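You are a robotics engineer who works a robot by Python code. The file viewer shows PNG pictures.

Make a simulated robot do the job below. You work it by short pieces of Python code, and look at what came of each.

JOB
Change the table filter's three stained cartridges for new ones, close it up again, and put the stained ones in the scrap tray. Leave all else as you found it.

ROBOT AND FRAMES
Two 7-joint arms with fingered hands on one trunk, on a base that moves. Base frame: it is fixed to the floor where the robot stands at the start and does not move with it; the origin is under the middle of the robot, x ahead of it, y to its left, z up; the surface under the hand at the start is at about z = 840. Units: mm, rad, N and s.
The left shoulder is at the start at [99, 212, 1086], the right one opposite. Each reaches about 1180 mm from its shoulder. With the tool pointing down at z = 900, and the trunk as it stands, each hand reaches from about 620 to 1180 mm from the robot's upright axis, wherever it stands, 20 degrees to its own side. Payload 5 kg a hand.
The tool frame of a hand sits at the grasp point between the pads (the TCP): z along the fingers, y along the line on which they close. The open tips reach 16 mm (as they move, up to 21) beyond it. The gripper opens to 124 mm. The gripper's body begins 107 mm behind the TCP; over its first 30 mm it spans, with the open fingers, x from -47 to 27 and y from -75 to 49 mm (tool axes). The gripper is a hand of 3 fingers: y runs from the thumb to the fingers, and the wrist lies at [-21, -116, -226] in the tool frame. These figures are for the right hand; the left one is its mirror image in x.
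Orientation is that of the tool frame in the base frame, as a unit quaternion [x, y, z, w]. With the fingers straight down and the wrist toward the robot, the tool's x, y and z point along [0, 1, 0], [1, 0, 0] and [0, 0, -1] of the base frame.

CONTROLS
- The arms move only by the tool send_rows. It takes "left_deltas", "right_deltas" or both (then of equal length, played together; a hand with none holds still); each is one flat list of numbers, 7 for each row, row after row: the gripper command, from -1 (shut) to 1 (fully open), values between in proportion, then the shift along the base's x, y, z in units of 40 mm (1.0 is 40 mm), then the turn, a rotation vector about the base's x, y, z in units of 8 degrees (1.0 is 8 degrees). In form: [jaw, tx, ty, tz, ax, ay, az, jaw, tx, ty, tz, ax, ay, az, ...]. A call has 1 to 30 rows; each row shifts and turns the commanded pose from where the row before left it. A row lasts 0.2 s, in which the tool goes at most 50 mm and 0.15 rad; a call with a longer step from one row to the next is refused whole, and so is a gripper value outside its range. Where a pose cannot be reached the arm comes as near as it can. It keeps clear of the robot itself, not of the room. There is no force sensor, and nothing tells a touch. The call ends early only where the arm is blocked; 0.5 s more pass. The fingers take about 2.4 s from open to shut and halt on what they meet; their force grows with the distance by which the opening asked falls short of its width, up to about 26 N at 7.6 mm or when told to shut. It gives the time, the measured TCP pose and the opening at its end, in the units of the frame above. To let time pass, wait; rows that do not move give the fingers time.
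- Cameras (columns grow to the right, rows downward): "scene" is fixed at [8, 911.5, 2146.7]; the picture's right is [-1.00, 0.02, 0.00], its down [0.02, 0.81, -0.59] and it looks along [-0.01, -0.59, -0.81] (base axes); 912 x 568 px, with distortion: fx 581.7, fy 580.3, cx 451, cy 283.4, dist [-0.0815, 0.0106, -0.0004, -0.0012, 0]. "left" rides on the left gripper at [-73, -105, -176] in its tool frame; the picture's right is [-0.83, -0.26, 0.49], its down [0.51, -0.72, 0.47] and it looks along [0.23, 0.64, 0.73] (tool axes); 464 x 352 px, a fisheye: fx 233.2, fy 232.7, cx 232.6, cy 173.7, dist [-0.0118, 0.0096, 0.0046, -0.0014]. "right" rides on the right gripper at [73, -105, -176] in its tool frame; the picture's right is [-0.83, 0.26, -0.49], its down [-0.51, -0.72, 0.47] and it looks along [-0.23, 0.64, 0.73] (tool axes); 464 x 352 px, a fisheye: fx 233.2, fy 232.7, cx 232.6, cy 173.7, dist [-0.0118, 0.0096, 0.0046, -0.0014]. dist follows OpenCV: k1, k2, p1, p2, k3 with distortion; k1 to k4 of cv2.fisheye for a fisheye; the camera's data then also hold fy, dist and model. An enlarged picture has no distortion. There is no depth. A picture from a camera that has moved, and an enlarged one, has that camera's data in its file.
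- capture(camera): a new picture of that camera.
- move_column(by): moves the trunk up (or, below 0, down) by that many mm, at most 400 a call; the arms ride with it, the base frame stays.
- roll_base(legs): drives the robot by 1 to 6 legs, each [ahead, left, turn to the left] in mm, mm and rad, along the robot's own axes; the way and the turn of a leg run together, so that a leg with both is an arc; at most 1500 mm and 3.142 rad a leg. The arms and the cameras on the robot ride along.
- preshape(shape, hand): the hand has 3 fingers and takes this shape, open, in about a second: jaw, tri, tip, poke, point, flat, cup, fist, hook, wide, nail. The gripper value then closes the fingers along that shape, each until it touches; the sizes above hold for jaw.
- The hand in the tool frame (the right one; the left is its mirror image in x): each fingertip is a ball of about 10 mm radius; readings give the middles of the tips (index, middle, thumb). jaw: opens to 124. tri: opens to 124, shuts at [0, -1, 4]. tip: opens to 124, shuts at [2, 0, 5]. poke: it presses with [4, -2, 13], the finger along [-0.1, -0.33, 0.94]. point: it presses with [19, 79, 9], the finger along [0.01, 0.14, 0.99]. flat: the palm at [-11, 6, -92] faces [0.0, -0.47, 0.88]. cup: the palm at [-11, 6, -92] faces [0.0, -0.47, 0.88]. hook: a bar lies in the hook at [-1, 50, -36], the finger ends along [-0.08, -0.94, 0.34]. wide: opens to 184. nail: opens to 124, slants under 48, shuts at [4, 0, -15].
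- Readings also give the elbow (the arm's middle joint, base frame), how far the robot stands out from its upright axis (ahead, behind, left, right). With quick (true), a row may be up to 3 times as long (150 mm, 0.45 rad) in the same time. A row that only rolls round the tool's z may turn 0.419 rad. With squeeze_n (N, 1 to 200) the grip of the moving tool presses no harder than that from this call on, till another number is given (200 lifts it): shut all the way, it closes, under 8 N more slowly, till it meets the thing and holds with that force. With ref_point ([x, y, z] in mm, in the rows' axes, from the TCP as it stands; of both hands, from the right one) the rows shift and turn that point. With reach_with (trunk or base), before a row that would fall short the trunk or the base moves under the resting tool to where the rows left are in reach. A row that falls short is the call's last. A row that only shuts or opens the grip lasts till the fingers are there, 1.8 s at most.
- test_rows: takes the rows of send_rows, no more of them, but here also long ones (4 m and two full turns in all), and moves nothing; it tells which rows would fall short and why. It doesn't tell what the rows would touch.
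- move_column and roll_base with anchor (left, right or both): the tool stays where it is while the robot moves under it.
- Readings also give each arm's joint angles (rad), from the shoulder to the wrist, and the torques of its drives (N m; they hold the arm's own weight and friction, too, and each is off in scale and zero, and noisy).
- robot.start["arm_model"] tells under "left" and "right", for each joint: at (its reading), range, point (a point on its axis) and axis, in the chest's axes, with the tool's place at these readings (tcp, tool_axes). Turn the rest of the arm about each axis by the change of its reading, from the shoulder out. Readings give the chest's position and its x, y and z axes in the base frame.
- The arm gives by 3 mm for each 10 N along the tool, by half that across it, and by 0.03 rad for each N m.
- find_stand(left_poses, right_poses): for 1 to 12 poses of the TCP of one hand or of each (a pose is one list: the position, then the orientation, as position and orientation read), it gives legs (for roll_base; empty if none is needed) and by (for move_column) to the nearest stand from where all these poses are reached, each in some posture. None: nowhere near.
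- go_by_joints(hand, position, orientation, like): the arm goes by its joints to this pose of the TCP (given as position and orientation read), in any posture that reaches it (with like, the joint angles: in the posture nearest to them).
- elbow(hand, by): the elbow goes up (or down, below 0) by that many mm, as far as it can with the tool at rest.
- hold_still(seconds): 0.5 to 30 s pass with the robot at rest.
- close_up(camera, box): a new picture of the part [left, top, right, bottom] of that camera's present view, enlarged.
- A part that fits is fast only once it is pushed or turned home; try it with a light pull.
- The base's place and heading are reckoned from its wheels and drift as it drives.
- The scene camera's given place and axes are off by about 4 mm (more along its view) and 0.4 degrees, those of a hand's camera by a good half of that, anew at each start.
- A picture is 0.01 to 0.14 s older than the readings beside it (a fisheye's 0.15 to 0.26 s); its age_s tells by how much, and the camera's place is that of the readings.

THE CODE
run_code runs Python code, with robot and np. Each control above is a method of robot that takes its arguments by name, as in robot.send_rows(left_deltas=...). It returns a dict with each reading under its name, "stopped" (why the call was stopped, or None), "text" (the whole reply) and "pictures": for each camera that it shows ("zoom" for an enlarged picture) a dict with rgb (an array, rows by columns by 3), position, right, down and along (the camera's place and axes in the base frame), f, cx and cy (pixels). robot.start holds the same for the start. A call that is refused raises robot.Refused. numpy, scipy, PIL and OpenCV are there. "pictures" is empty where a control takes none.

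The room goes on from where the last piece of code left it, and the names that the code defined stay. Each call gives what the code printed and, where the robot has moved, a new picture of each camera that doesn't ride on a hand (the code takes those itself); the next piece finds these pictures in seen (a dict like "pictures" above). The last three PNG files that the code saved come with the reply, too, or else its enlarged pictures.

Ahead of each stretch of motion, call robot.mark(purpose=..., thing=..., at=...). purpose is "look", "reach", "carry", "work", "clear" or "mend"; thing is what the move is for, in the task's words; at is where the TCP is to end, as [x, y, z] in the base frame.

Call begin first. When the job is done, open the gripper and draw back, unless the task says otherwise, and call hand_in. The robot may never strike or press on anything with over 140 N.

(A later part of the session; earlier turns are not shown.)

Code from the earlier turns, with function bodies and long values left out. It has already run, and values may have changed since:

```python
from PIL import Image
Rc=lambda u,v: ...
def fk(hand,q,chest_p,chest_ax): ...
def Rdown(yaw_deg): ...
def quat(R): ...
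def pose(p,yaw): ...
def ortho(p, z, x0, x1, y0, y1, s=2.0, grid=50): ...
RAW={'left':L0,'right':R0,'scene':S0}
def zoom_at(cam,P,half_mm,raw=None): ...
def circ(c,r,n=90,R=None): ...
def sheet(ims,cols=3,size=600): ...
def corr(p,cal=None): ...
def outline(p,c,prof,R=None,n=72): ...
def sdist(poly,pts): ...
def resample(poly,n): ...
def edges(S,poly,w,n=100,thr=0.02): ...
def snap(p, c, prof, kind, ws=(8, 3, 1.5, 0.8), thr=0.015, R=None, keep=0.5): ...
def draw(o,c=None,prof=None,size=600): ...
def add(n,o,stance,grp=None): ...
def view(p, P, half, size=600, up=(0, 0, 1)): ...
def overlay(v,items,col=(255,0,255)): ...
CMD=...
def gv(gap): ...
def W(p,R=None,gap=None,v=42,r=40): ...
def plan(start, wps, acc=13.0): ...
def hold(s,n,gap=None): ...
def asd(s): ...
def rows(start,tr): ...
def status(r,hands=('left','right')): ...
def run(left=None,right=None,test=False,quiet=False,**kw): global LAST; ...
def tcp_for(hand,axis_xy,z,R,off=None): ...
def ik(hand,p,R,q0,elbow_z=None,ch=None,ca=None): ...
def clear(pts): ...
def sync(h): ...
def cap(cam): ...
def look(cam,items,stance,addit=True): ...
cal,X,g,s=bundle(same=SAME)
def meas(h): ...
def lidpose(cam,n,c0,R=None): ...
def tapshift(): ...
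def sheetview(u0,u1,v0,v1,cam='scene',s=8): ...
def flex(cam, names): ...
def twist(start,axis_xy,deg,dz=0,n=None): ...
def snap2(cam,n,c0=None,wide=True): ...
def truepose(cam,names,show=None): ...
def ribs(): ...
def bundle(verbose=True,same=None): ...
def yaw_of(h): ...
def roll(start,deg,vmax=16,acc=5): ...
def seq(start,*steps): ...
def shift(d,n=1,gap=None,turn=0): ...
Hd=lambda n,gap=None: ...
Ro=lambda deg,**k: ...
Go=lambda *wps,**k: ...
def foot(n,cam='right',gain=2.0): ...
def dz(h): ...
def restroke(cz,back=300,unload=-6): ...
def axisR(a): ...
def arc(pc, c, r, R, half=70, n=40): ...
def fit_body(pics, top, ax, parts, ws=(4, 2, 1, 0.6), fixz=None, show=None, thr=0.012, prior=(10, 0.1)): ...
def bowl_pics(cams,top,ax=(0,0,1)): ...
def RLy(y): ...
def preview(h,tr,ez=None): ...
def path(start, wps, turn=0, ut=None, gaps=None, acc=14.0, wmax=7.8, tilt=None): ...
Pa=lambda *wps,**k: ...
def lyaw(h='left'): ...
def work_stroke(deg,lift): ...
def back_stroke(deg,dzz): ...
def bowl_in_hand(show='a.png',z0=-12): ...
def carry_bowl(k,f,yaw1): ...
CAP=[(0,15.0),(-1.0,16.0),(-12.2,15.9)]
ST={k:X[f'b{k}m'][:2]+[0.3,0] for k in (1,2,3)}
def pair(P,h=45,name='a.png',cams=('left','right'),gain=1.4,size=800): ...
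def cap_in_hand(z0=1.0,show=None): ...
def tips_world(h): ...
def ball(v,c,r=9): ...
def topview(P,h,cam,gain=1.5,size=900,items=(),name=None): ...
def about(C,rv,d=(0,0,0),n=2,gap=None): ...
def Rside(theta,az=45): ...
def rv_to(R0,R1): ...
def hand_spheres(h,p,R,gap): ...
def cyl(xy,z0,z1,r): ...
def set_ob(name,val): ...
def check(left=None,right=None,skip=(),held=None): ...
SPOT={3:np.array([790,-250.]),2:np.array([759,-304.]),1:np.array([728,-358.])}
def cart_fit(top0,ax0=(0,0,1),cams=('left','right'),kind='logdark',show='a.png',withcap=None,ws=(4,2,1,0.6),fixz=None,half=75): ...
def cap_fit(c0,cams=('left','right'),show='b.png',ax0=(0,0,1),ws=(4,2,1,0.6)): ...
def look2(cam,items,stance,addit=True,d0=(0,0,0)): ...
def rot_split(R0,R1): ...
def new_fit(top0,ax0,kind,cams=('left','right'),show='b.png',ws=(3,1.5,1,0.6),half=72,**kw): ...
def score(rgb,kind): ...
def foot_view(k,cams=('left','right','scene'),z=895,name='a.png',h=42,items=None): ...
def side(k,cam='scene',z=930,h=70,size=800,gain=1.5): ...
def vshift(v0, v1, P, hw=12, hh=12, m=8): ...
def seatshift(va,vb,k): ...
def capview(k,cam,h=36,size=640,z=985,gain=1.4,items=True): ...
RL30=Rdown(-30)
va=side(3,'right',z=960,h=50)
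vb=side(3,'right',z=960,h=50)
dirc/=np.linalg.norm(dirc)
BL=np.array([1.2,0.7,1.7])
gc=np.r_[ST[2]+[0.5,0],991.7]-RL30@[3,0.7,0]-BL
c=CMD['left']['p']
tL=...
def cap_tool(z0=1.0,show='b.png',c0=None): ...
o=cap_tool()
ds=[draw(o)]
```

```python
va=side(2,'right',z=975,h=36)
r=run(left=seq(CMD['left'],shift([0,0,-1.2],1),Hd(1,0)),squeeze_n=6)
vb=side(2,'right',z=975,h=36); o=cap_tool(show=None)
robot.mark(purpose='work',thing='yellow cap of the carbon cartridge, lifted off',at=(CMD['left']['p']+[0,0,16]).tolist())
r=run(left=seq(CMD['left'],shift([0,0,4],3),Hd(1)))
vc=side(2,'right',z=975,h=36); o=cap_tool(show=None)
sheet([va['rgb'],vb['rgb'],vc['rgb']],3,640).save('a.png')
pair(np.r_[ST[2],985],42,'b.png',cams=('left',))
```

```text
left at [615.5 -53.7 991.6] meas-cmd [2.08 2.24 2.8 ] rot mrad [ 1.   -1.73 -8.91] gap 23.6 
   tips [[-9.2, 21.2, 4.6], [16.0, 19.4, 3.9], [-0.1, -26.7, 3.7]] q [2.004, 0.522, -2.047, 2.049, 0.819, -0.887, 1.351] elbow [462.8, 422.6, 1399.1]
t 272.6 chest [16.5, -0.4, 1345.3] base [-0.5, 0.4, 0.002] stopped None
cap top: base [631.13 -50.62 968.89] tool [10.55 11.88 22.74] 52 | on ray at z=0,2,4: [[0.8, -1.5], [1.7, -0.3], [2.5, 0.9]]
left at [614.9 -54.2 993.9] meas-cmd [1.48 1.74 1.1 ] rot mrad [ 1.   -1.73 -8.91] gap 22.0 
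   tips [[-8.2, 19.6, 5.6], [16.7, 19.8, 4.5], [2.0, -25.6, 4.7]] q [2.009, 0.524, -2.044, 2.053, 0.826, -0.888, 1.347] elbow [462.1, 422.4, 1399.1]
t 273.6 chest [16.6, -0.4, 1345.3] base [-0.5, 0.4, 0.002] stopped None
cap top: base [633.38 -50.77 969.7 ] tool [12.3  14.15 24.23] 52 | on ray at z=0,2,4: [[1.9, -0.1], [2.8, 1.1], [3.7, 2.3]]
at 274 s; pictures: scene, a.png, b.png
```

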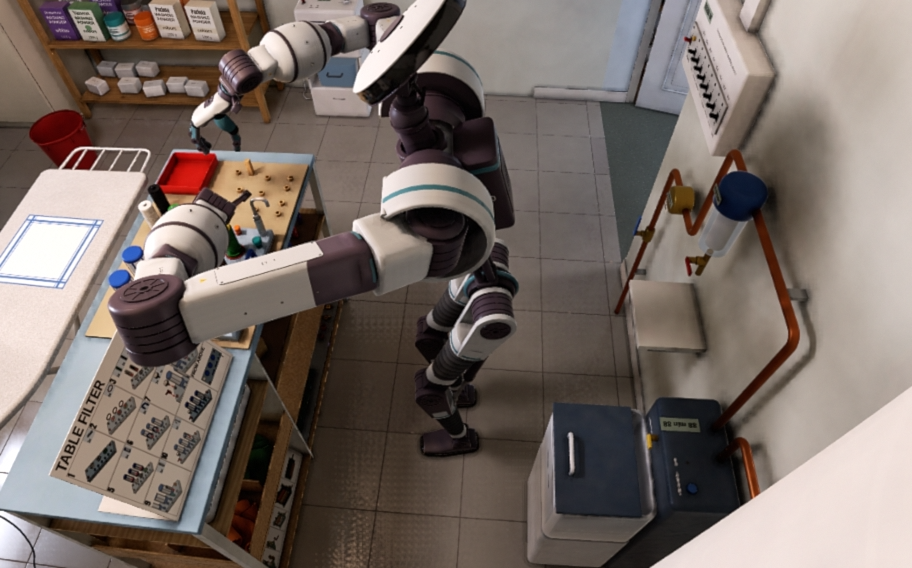

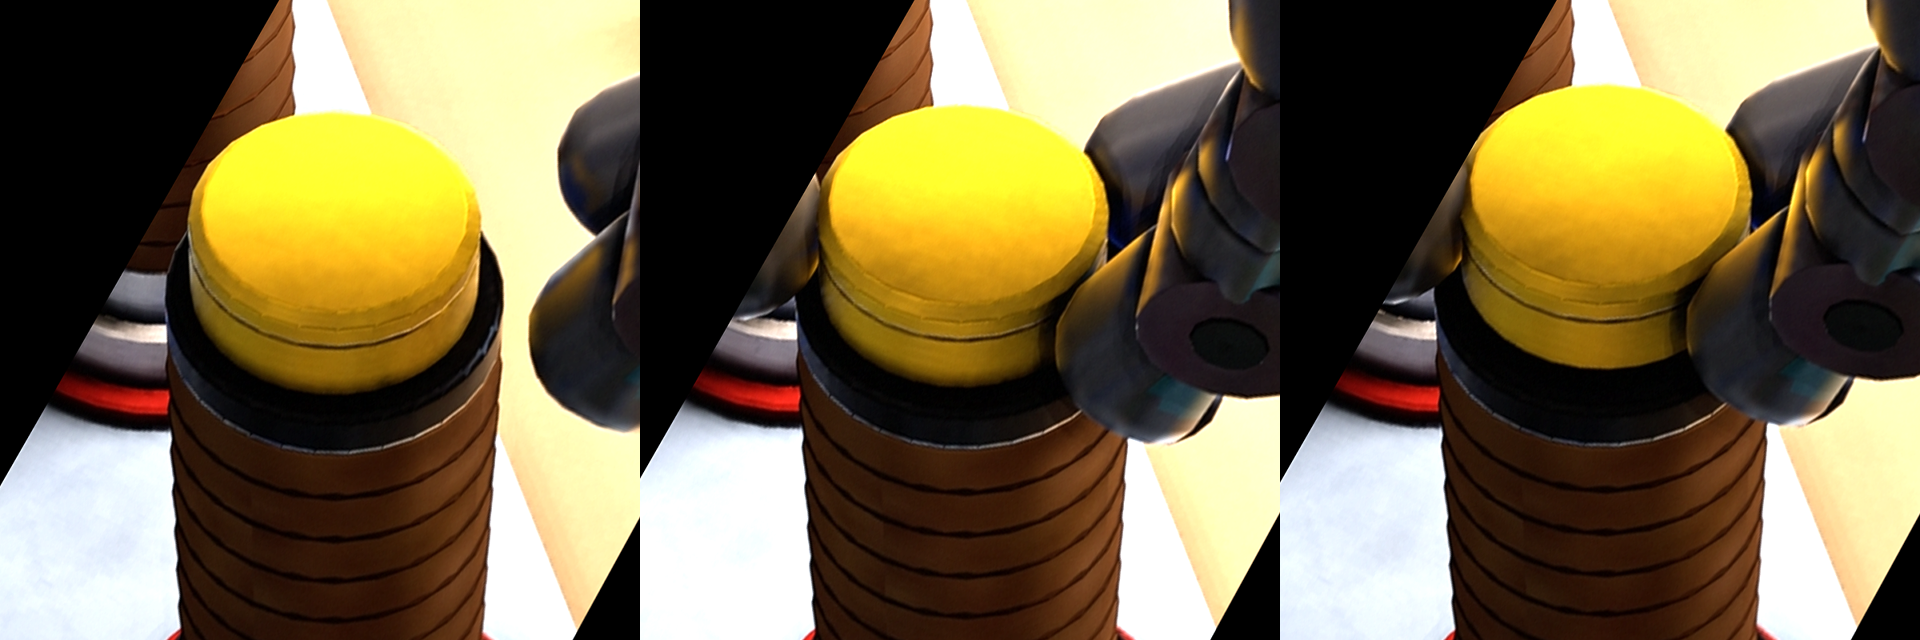

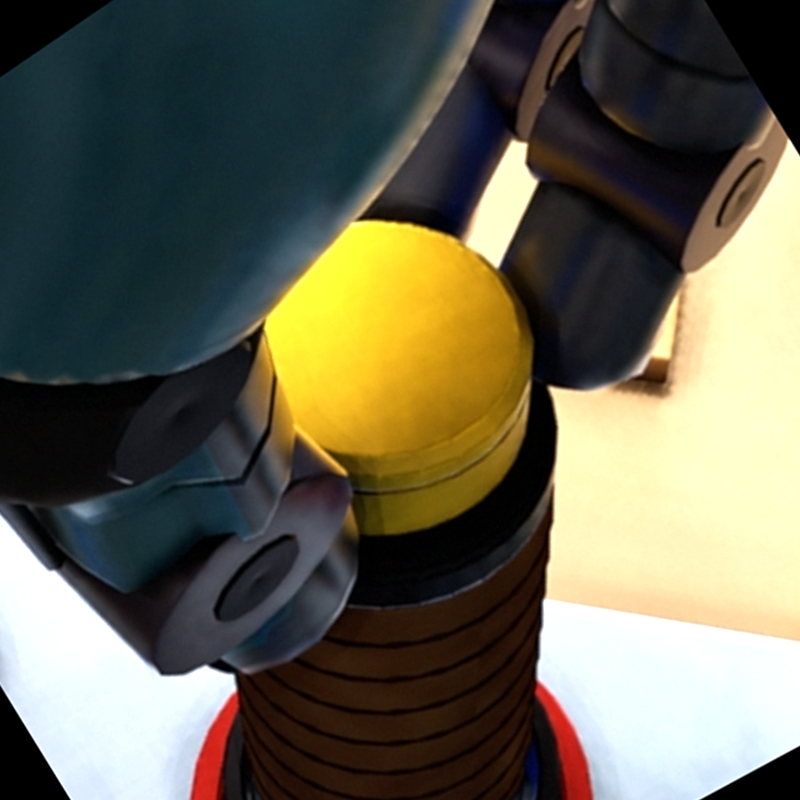

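```python
r=run(left=seq(CMD['left'],shift([0,0,13],4),Hd(1)))
pair(np.r_[ST[2],990],42,'a.png')
```

```text
left at [ 614.1  -53.1 1006.5] meas-cmd [0.68 2.84 0.7 ] rot mrad [ 1.   -1.73 -8.91] gap 22.0 
   tips [[-8.2, 19.6, 5.6], [16.7, 19.8, 4.5], [2.0, -25.6, 4.7]] q [2.025, 0.529, -2.035, 2.059, 0.852, -0.895, 1.333] elbow [459.1, 426.8, 1406.6]
t 274.6 chest [16.5, -0.4, 1345.3] base [-0.5, 0.4, 0.002] stopped None
at 275 s; pictures: scene, a.png
```

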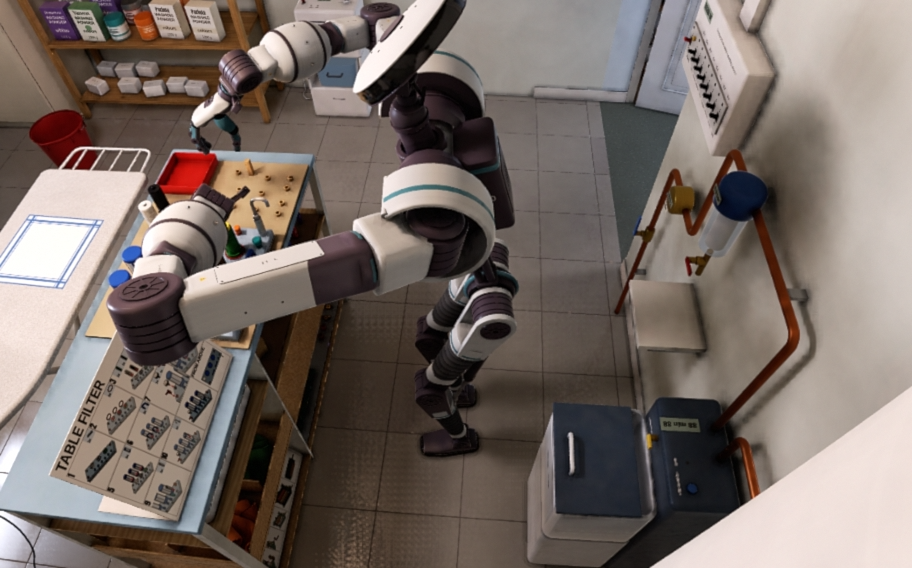

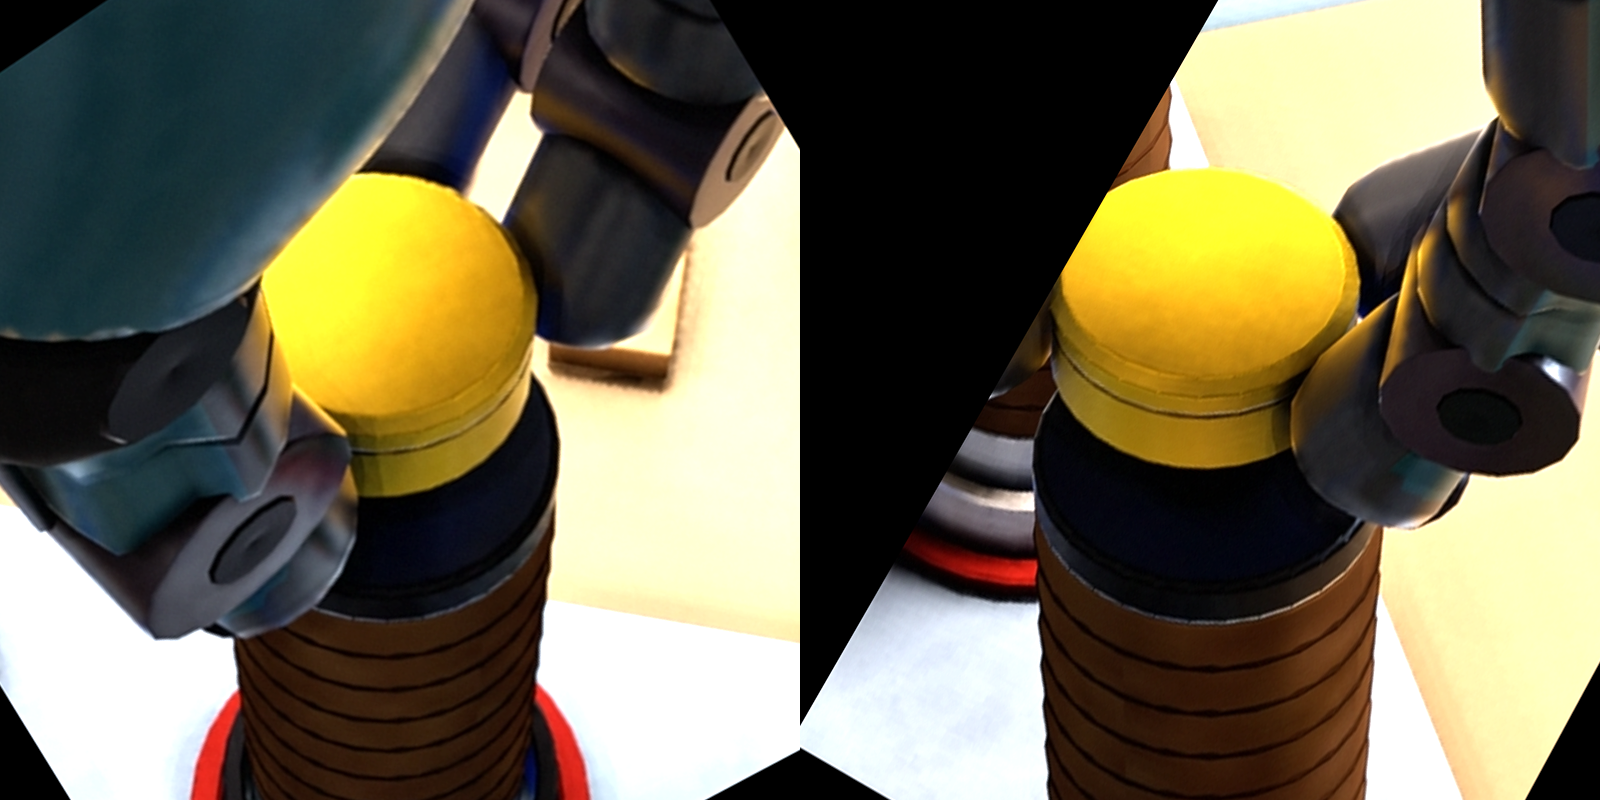

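```python
HOV={2:dict(p=CMD['left']['p'].copy(),R=CMD['left']['R'].copy())}
set_ob('st2',cyl(ST[2],879,987,19))
RC={k:np.r_[np.array([607.9,-139.45])+ST[k]-ST[3],961.5] for k in (1,2,3)}
c=CMD['left']['p']
tL=path(CMD['left'],[W(c+[0,3,35],v=25,r=25),W([600,60,1085],r=60),W([590,165,1115])])
g=RC[2]
tR=hold(CMD['right'],1)+path(CMD['right'],[W([g[0]+3,-120,1062],v=38,r=50),W(g+[0,0,70],v=30,r=30),W(g,v=16)])
check(left=tL,right=tR,held={'left':(0,14,16)}); preview('left',tL); preview('right',tR)
```

```text
16 rows; close: {('left load', 'st2'): (11, 0), ('right', 'st2'): (12, 15), ('left', 'st2'): (13, 0), 'hands': (113, 11)}
forearm to sheet, least 262.0 end q [ 2.31  1.05 -2.11  2.24  1.2  -0.83  0.82] elbow [ 279.  612. 1441.]
forearm to sheet, least 322.0 end q [ 1.2   0.67 -1.2   2.13 -2.64  1.58 -1.89] elbow [ 360. -485. 1113.]
at 275 s; pictures: none, as the robot has not moved
```

```python
robot.mark(purpose='reach',thing='stained carbon cartridge',at=g.tolist())
r=run(left=tL,right=tR+hold(tR[-1],1))
pair(np.r_[ST[2],945],70,'a.png',cams=('left','right','scene'),size=640)
sheet([RAW['left']['rgb'],RAW['right']['rgb']],2,800).save('b.png')
```

```text
left at [ 592.4  165.8 1116.1] meas-cmd [2.4 0.8 1.1] rot mrad [ 1.   -1.73 -8.91] gap 22.1 
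   tips [[-8.2, 19.6, 5.6], [16.7, 19.8, 4.5], [2.0, -25.6, 4.7]] q [2.33, 1.045, -2.145, 2.236, 1.203, -0.808, 0.817] elbow [277.8, 611.8, 1449.2]
right at [617.4 -49.3 963.8] meas-cmd [0.67 0.59 2.3 ] rot mrad [-1.41 -1.41  2.83] gap 63.5 
   tips [[9.3, 40.6, 4.3], [-15.7, 42.0, 5.3], [-0.7, -43.2, 3.4]] q [1.197, 0.674, -1.196, 2.129, -2.642, 1.581, -1.901] elbow [357.5, -482.2, 1113.7]
t 278.1 chest [16.7, -0.4, 1345.2] base [-0.5, 0.4, 0.002] stopped None
at 278 s; pictures: scene, a.png, b.png
```

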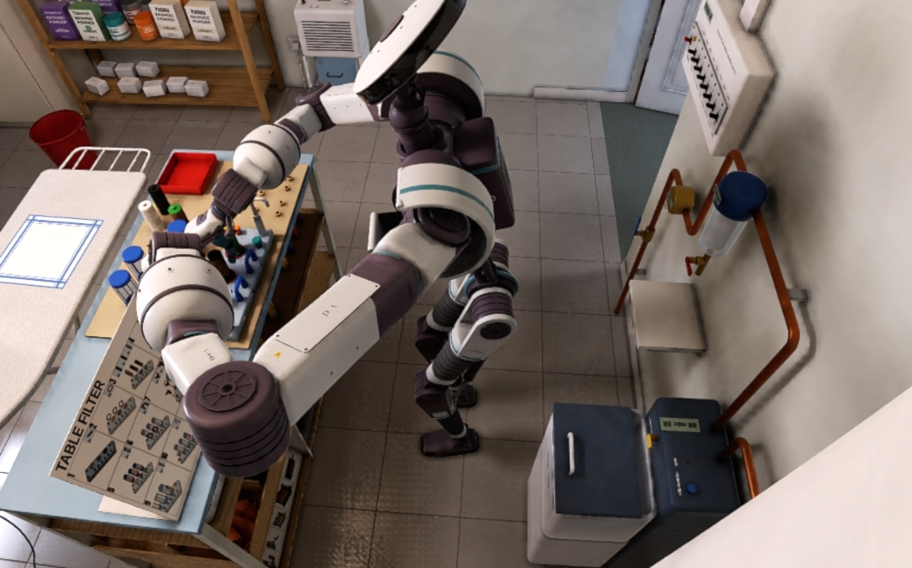

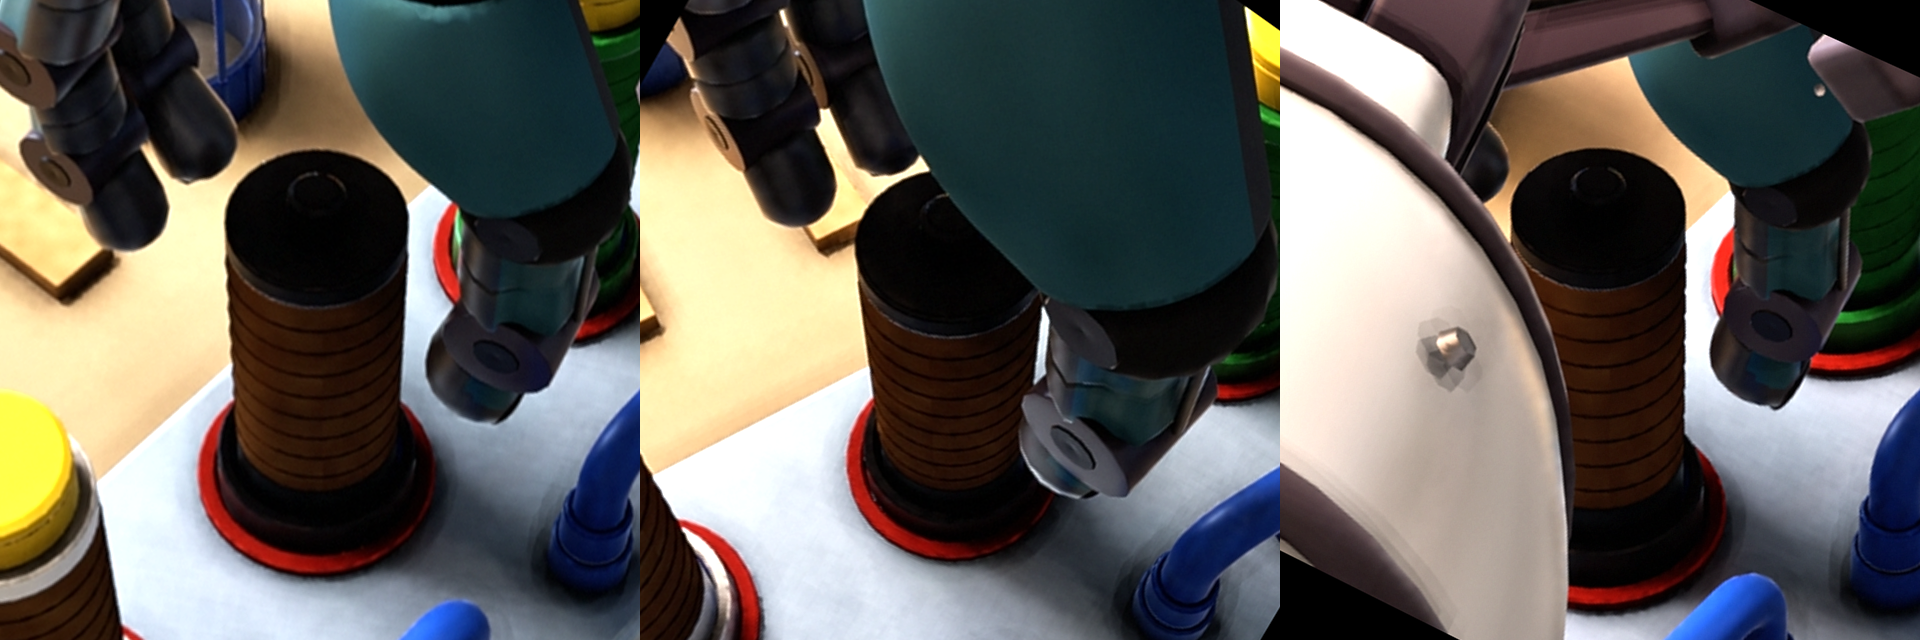

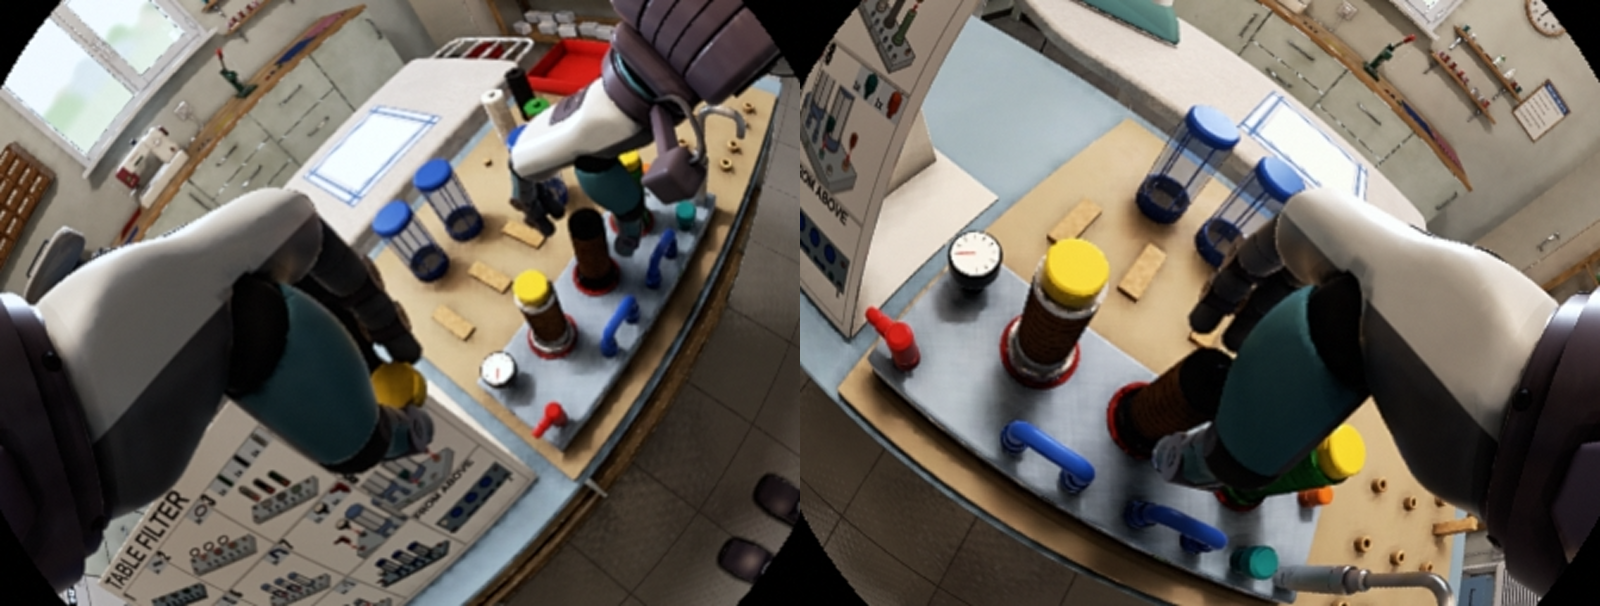

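```python
wa=side(2)
r=run(right=hold(CMD['right'],2,0)); print('left gap',r['left_finger_gap'])
wb=side(2)
robot.mark(purpose='work',thing='stained carbon cartridge, pulled off its seat',at=(RC[2]+[0,0,25]).tolist())
r=run(right=seq(CMD['right'],shift([0,0,2],2),Hd(2)))
wc=side(2)
for a,b in ((wa,wb),(wb,wc)):
    print([[float(x) for x in vshift(a,b,P,hw,hh,4)] for P,hw,hh in [(np.r_[ST[2]+[-9,16],970],9,7),(np.r_[ST[2]+[-12,14],905],7,9),(np.r_[ST[2]+[-18,18],882],9,4)]])
sheet([wa['rgb'],wb['rgb'],wc['rgb']],3,640).save('a.png')
```

```text
right at [617.3 -49.2 964. ] meas-cmd [0.57 0.69 2.5 ] rot mrad [-0.   -2.83  2.83] gap 27.4 
   tips [[9.3, 22.0, 5.2], [-16.1, 22.4, 4.5], [0.3, -27.2, 3.5]] q [1.197, 0.674, -1.196, 2.129, -2.642, 1.58, -1.899] elbow [357.5, -482.2, 1113.7]
t 280.4 chest [16.7, -0.4, 1345.2] base [-0.5, 0.4, 0.002] stopped None
left gap 22.1
right at [616.8 -49.3 965.7] meas-cmd [0.07 0.59 2.2 ] rot mrad [-0.   -2.83  2.83] gap 27.1 
   tips [[9.3, 22.0, 5.2], [-16.1, 22.4, 4.5], [0.0, -27.4, 3.7]] q [1.199, 0.674, -1.194, 2.131, -2.639, 1.583, -1.899] elbow [362.0, -485.2, 1116.6]
t 281.3 chest [16.7, -0.4, 1345.2] base [-0.5, 0.4, 0.002] stopped None
[[-0.5, 0.56, 0.92], [0.19, 0.52, 0.98], [0.01, 0.0, 1.0]]
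[[0.58, 1.89, 0.97], [0.26, 2.06, 0.98], [0.0, -0.0, 1.0]]
at 281 s; pictures: scene, a.png
```

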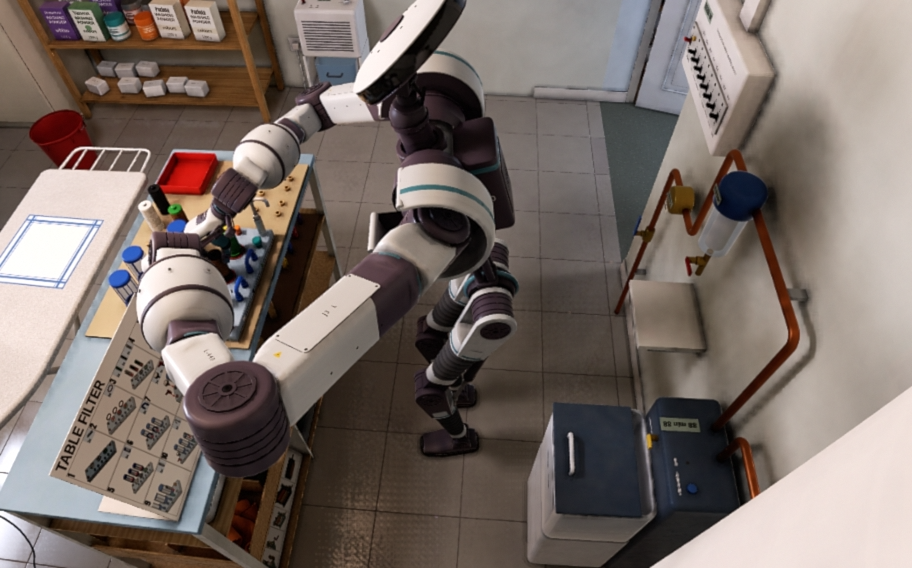

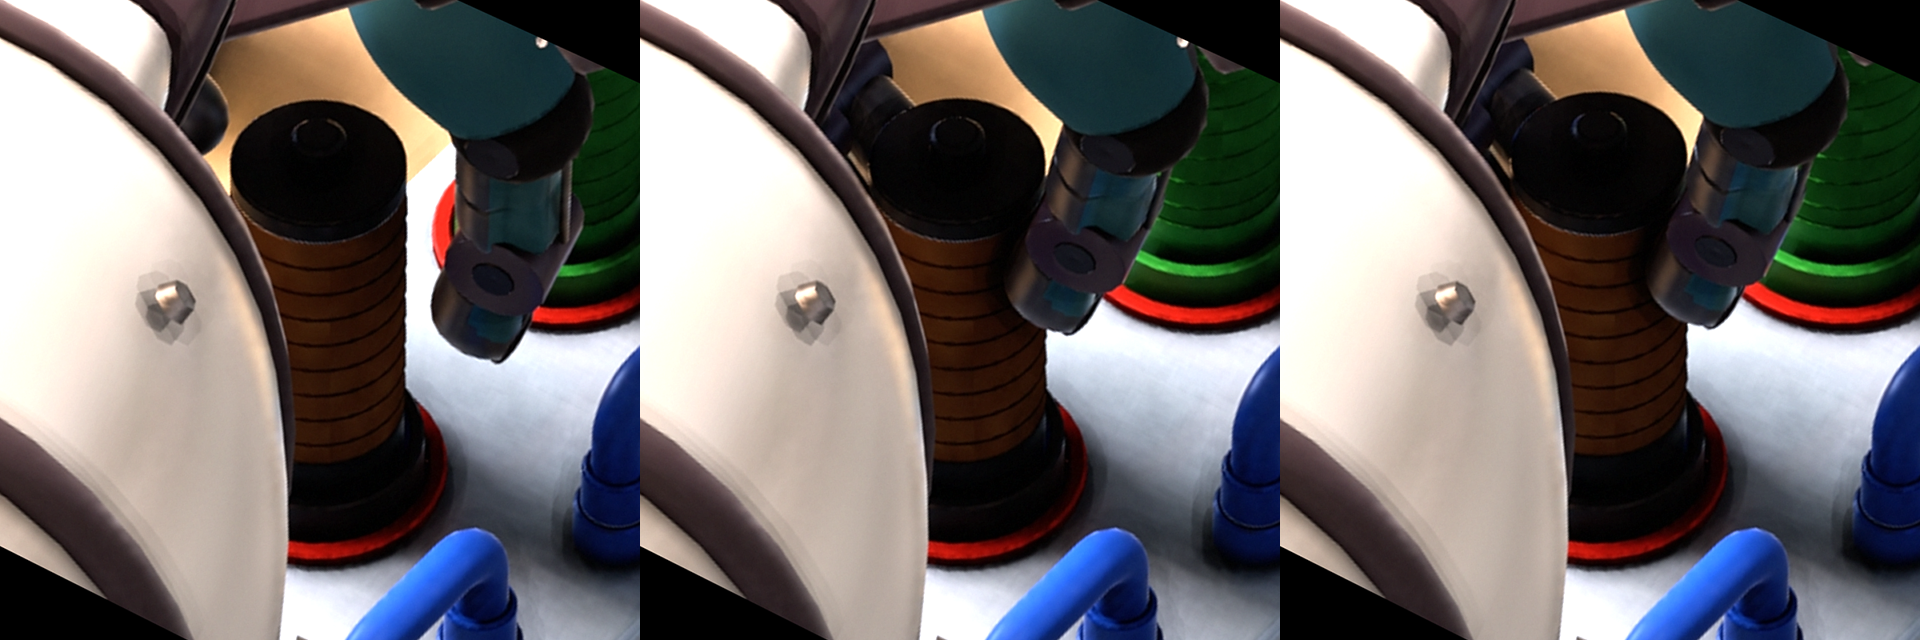

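```python
SPOT[2]=np.array([770.,-330]); SPOT[3]=np.array([791.,-250.3])
set_ob('st2',cyl(ST[2],879,897,24))
c=CMD['right']['p']; sp=np.r_[SPOT[2]+[0,2.6],930.5]
tA=path(CMD['right'],[W(c+[0,0,22],v=10,r=3),W(c+[3,-2,60],v=28,r=25),W([668,-105,1065],r=50),W([690,-215,1060],r=60),W(sp+[-6,8,70],r=35),W(sp+[0,0,12],v=25,r=5),W(sp,v=6)])
check(right=tA[4:],held={'right':(-15,83,19)})
tB=seq(asd(tA[-1]),Hd(1),Hd(3,58))
gk=np.r_[X['k'][:2]+[0,2.6],932.2]
set_ob('old2',cyl(SPOT[2],850,957,19))
tC=path(asd(tB[-1]),[W(sp+[0,0,68],v=28,r=25),W(gk+[0,0,68],gap=64,r=25),W(gk,v=18)])
check(right=tC); preview('right',tA+tC); print(len(tA),len(tC))
```

```text
14 rows; close: {('right load', 'bowl3'): (26, 3), ('right load', 'old3'): (27, 7), ('right load', 'st3'): (28, 2), ('right', 'k'): (34, 13), ('right', 'old3'): (37, 9), 'hands': (117, 0)}
12 rows; close: {('right', 'old2'): (9, 0), ('right', 'k'): (12, 9), ('right', 'w'): (38, 9), ('right', 'old3'): (42, 1), 'hands': (355, 2)}
forearm to sheet, least 324.0 end q [ 1.28  0.78 -1.04  1.36 -2.3   1.02 -2.59] elbow [ 351. -527. 1162.]
18 12
at 281 s; pictures: none, as the robot has not moved
```

```python
robot.mark(purpose='carry',thing='stained carbon cartridge',at=sp.tolist())
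r=run(right=tA+hold(tA[-1],1))
pair(np.r_[SPOT[2],900],70,'a.png',cams=('right','scene'))
foot_view(2,cams=('left','scene'),name='b.png',z=888,h=36,items=[circ(np.r_[ST[2],893],23.6)])
```

```text
right at [ 770.3 -327.7  933.1] meas-cmd [ 0.3 -0.3  2.6] rot mrad [-0.   -2.83  2.83] gap 26.0 
   tips [[8.4, 22.6, 5.0], [-16.0, 22.6, 4.7], [1.9, -25.8, 3.8]] q [1.169, 0.962, -1.044, 1.702, -2.358, 1.068, -2.395] elbow [281.0, -586.9, 1167.8]
t 285.2 chest [14.5, -1.4, 1347.2] base [-0.5, 0.4, 0.002] stopped None
at 285 s; pictures: scene, a.png, b.png
```

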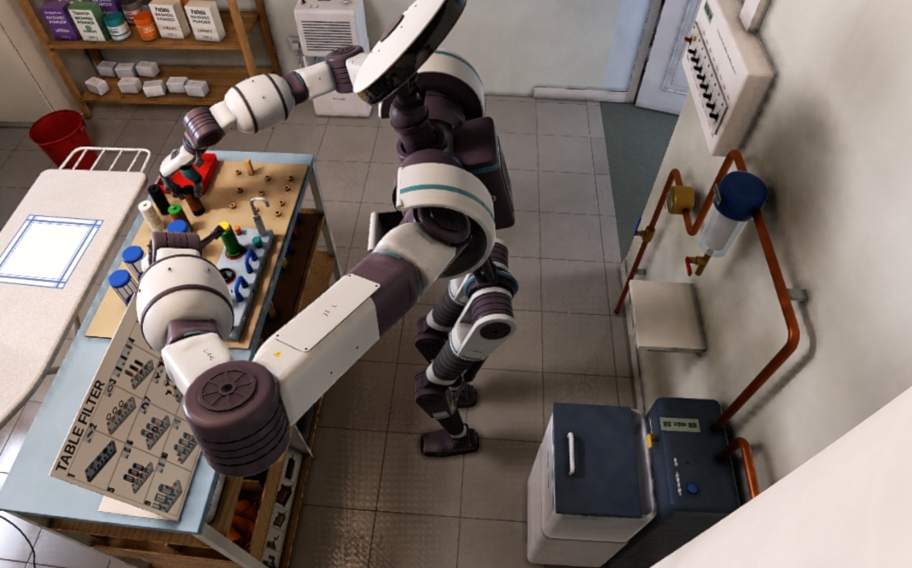

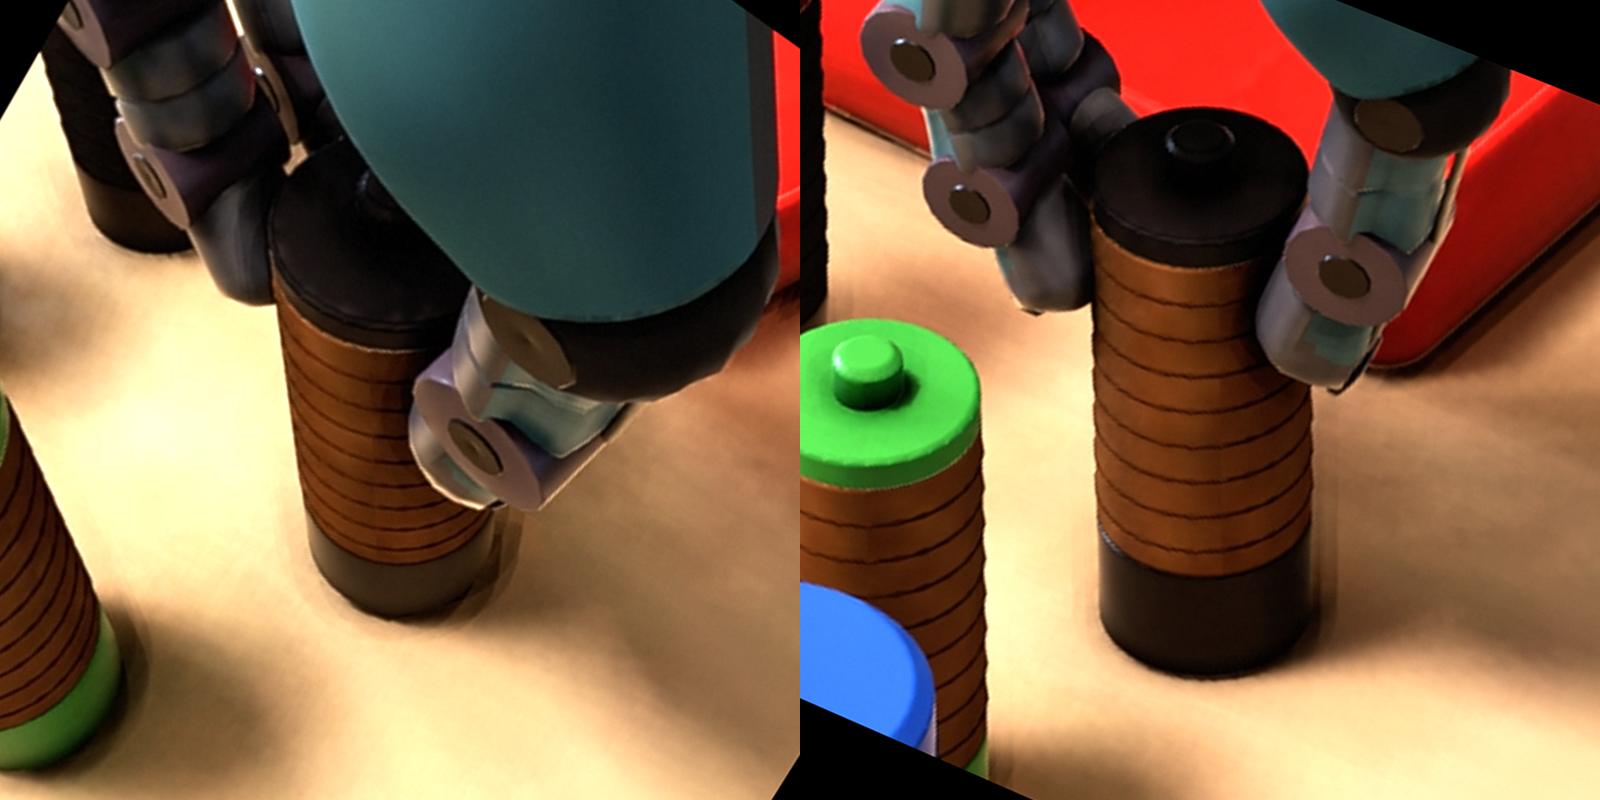

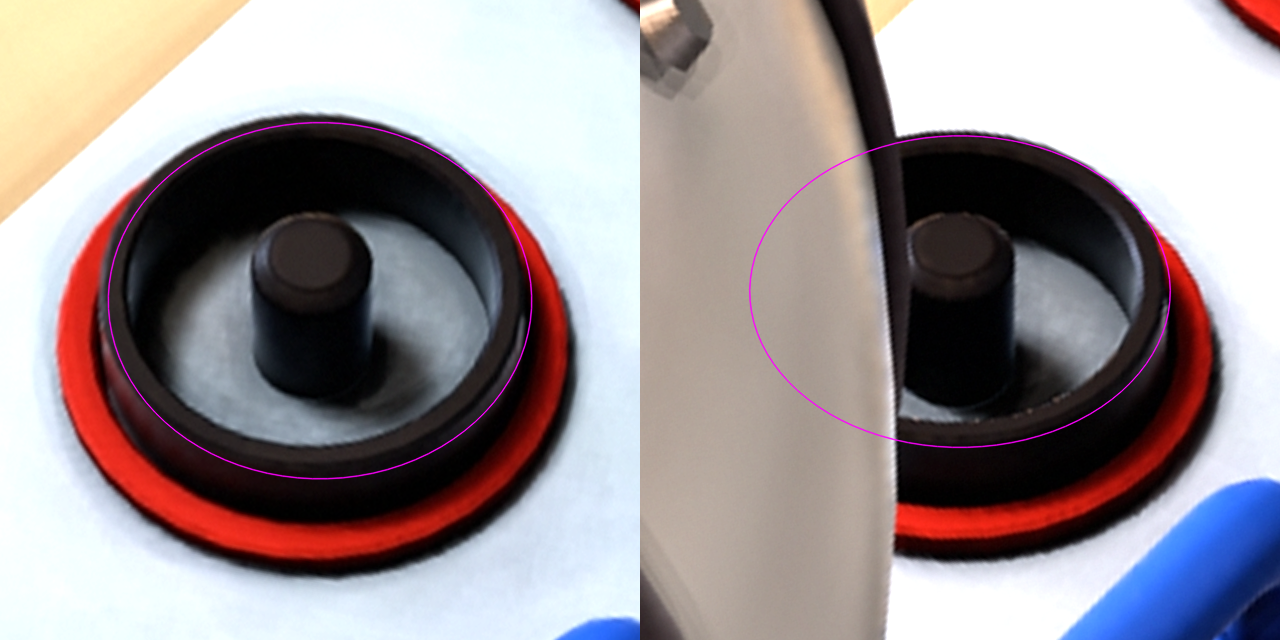

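```python
robot.mark(purpose='clear',thing='stained carbon cartridge, left standing on the mat',at=(sp+[0,0,60]).tolist())
tB=seq(CMD['right'],shift([0,0,-0.8],1),Hd(1,58))
r=run(right=tB,quiet=True); print(r['right_finger_gap'],dz('right'))
tC=path(CMD['right'],[W(sp+[0,0,68],v=28,r=25),W(gk+[0,0,68],gap=64,r=25),W(gk,v=18)])
robot.mark(purpose='reach',thing='new carbon cartridge',at=gk.tolist())
r=run(right=tC+hold(tC[-1],1))
pair(np.r_[X['k'][:2],910],70,'a.png',cams=('right','scene'))
top,ax=new_fit(np.r_[X['k'][:2],949],[0,0,1],'nored',cams=('right','scene'),fixz=949.0)
```

```text
56.6 2.699999999999932
right at [ 876.8 -336.8  934.4] meas-cmd [ 0.42 -0.47  2.2 ] rot mrad [-0.   -0.    2.83] gap 62.9 
   tips [[9.3, 41.2, 5.0], [-15.7, 42.4, 4.7], [0.1, -41.4, 2.2]] q [1.276, 0.78, -1.037, 1.356, -2.295, 1.025, -2.594] elbow [352.2, -524.6, 1163.3]
t 289.7 chest [15.8, 0.5, 1346.6] base [-0.5, 0.4, 0.002] stopped None
top [ 877.76 -340.33  949.67] tilt mrad [ 38.22 -47.53] bottom [ 874.01 -335.67  851.85] | right tool top [ -3.53   0.95 -15.27] bottom [ 1.14 -2.78 82.55]
at 290 s; pictures: scene, a.png, b.png
```

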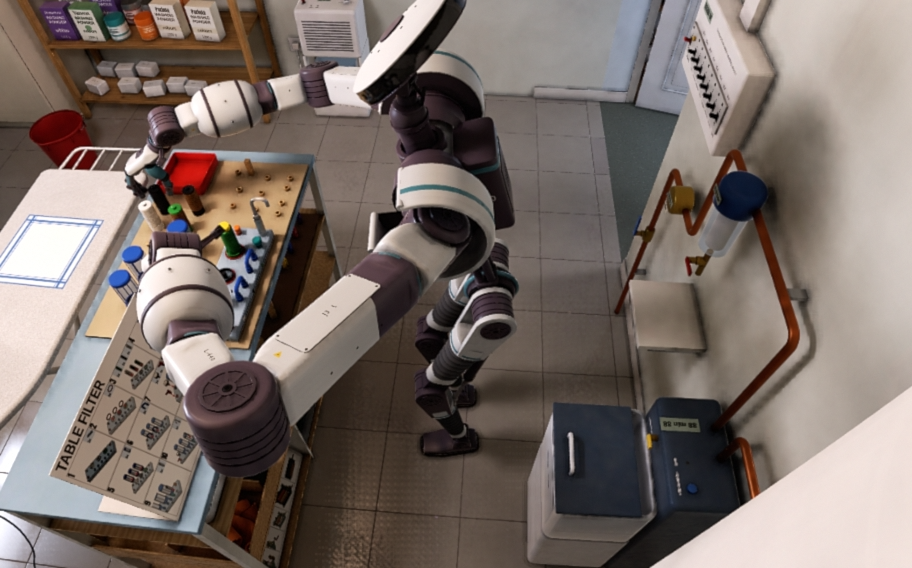

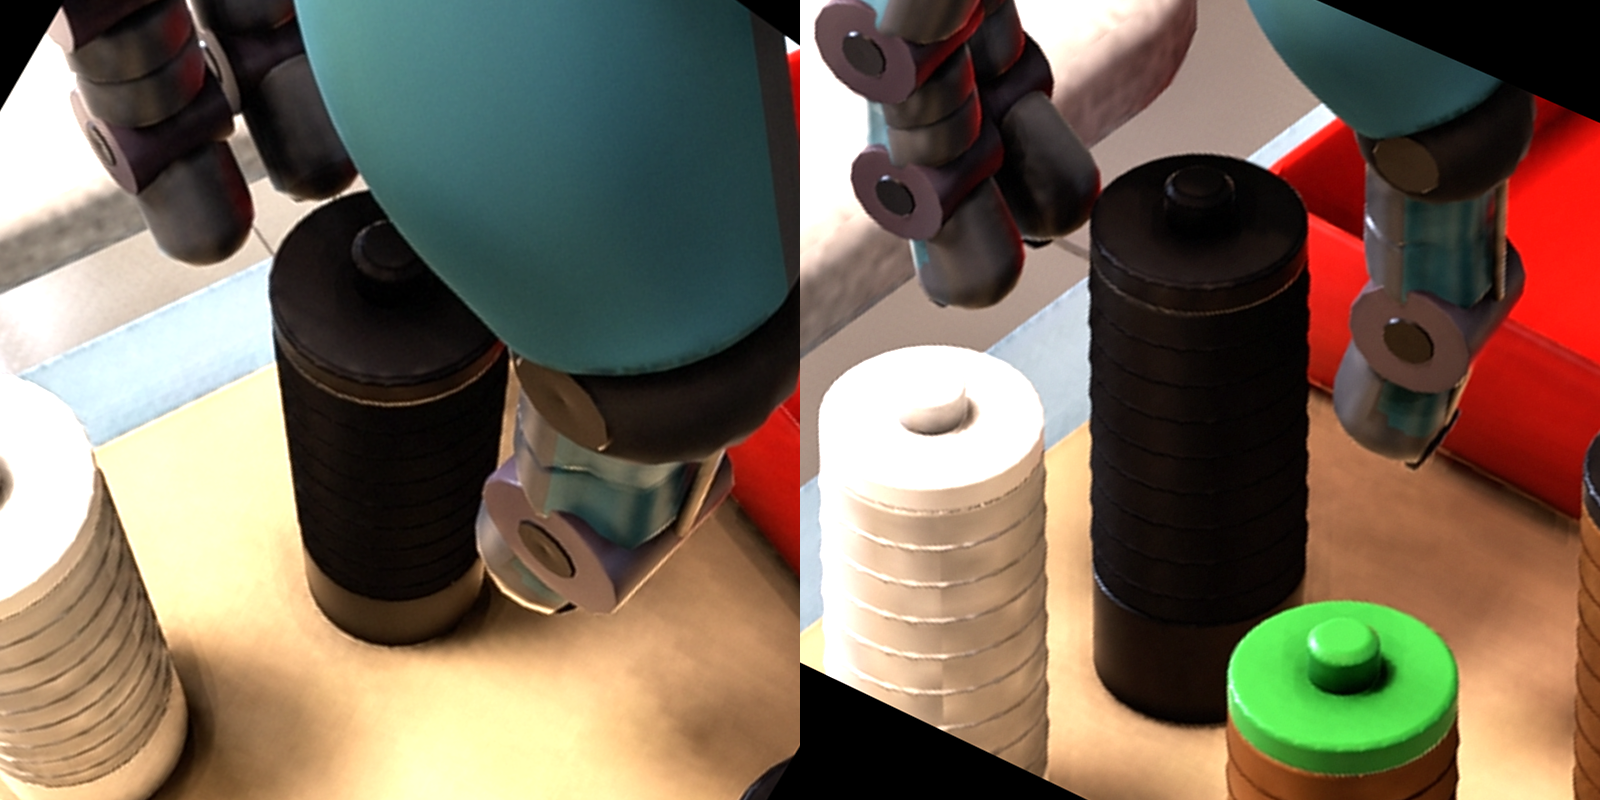

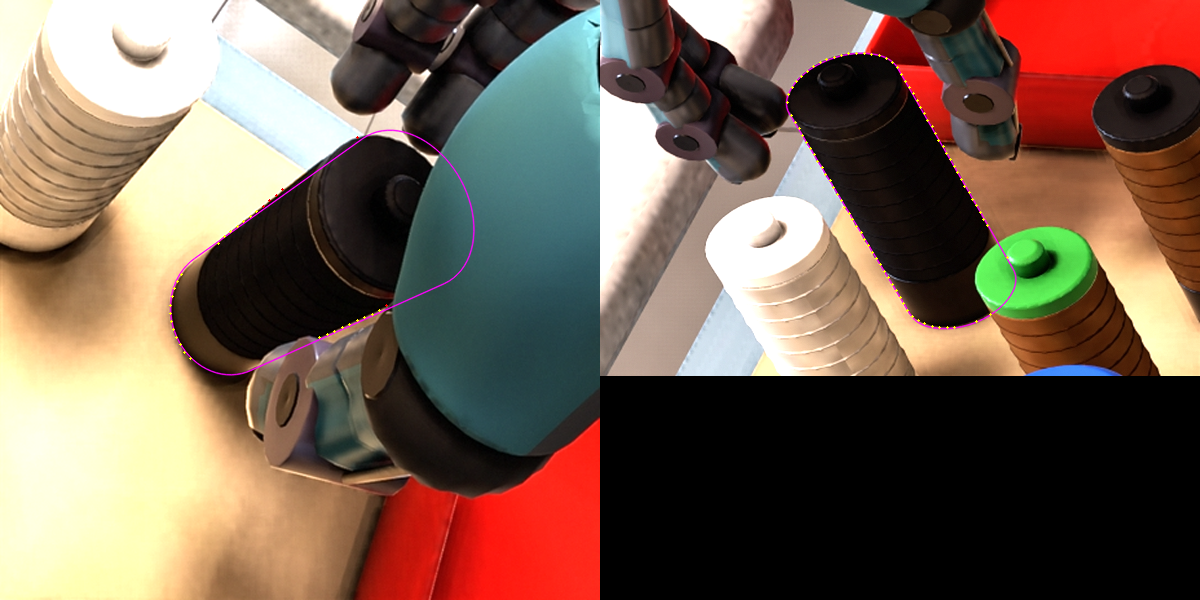

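```python
r=run(right=seq(CMD['right'],shift([1.2,2.1,0],1,gap=52),Hd(1,0)))
top,ax=new_fit(np.r_[X['k'][:2]+[1,1],949],[0,0,1],'nored',cams=('right',),fixz=949.0,prior=(10,0.02))
pair(np.r_[X['k'][:2],910],70,'a.png',cams=('right','scene'))
```

```text
right at [ 877.4 -335.5  934.1] meas-cmd [-0.18 -1.27  1.9 ] rot mrad [-0.   -2.83  2.83] gap 27.8 
   tips [[8.2, 19.6, 5.0], [-14.5, 22.6, 5.1], [-0.2, -28.3, 4.6]] q [1.278, 0.777, -1.038, 1.353, -2.297, 1.025, -2.592] elbow [352.7, -524.3, 1162.1]
t 291.5 chest [15.9, 0.6, 1346.5] base [-0.5, 0.4, 0.002] stopped None
top [ 879.79 -338.99  949.  ] tilt mrad [67.15  2.47] bottom [ 873.21 -339.23  851.22] | right tool top [ -3.49   2.42 -14.89] bottom [-3.72 -4.44 82.87]
at 291 s; pictures: scene, b.png, a.png
```

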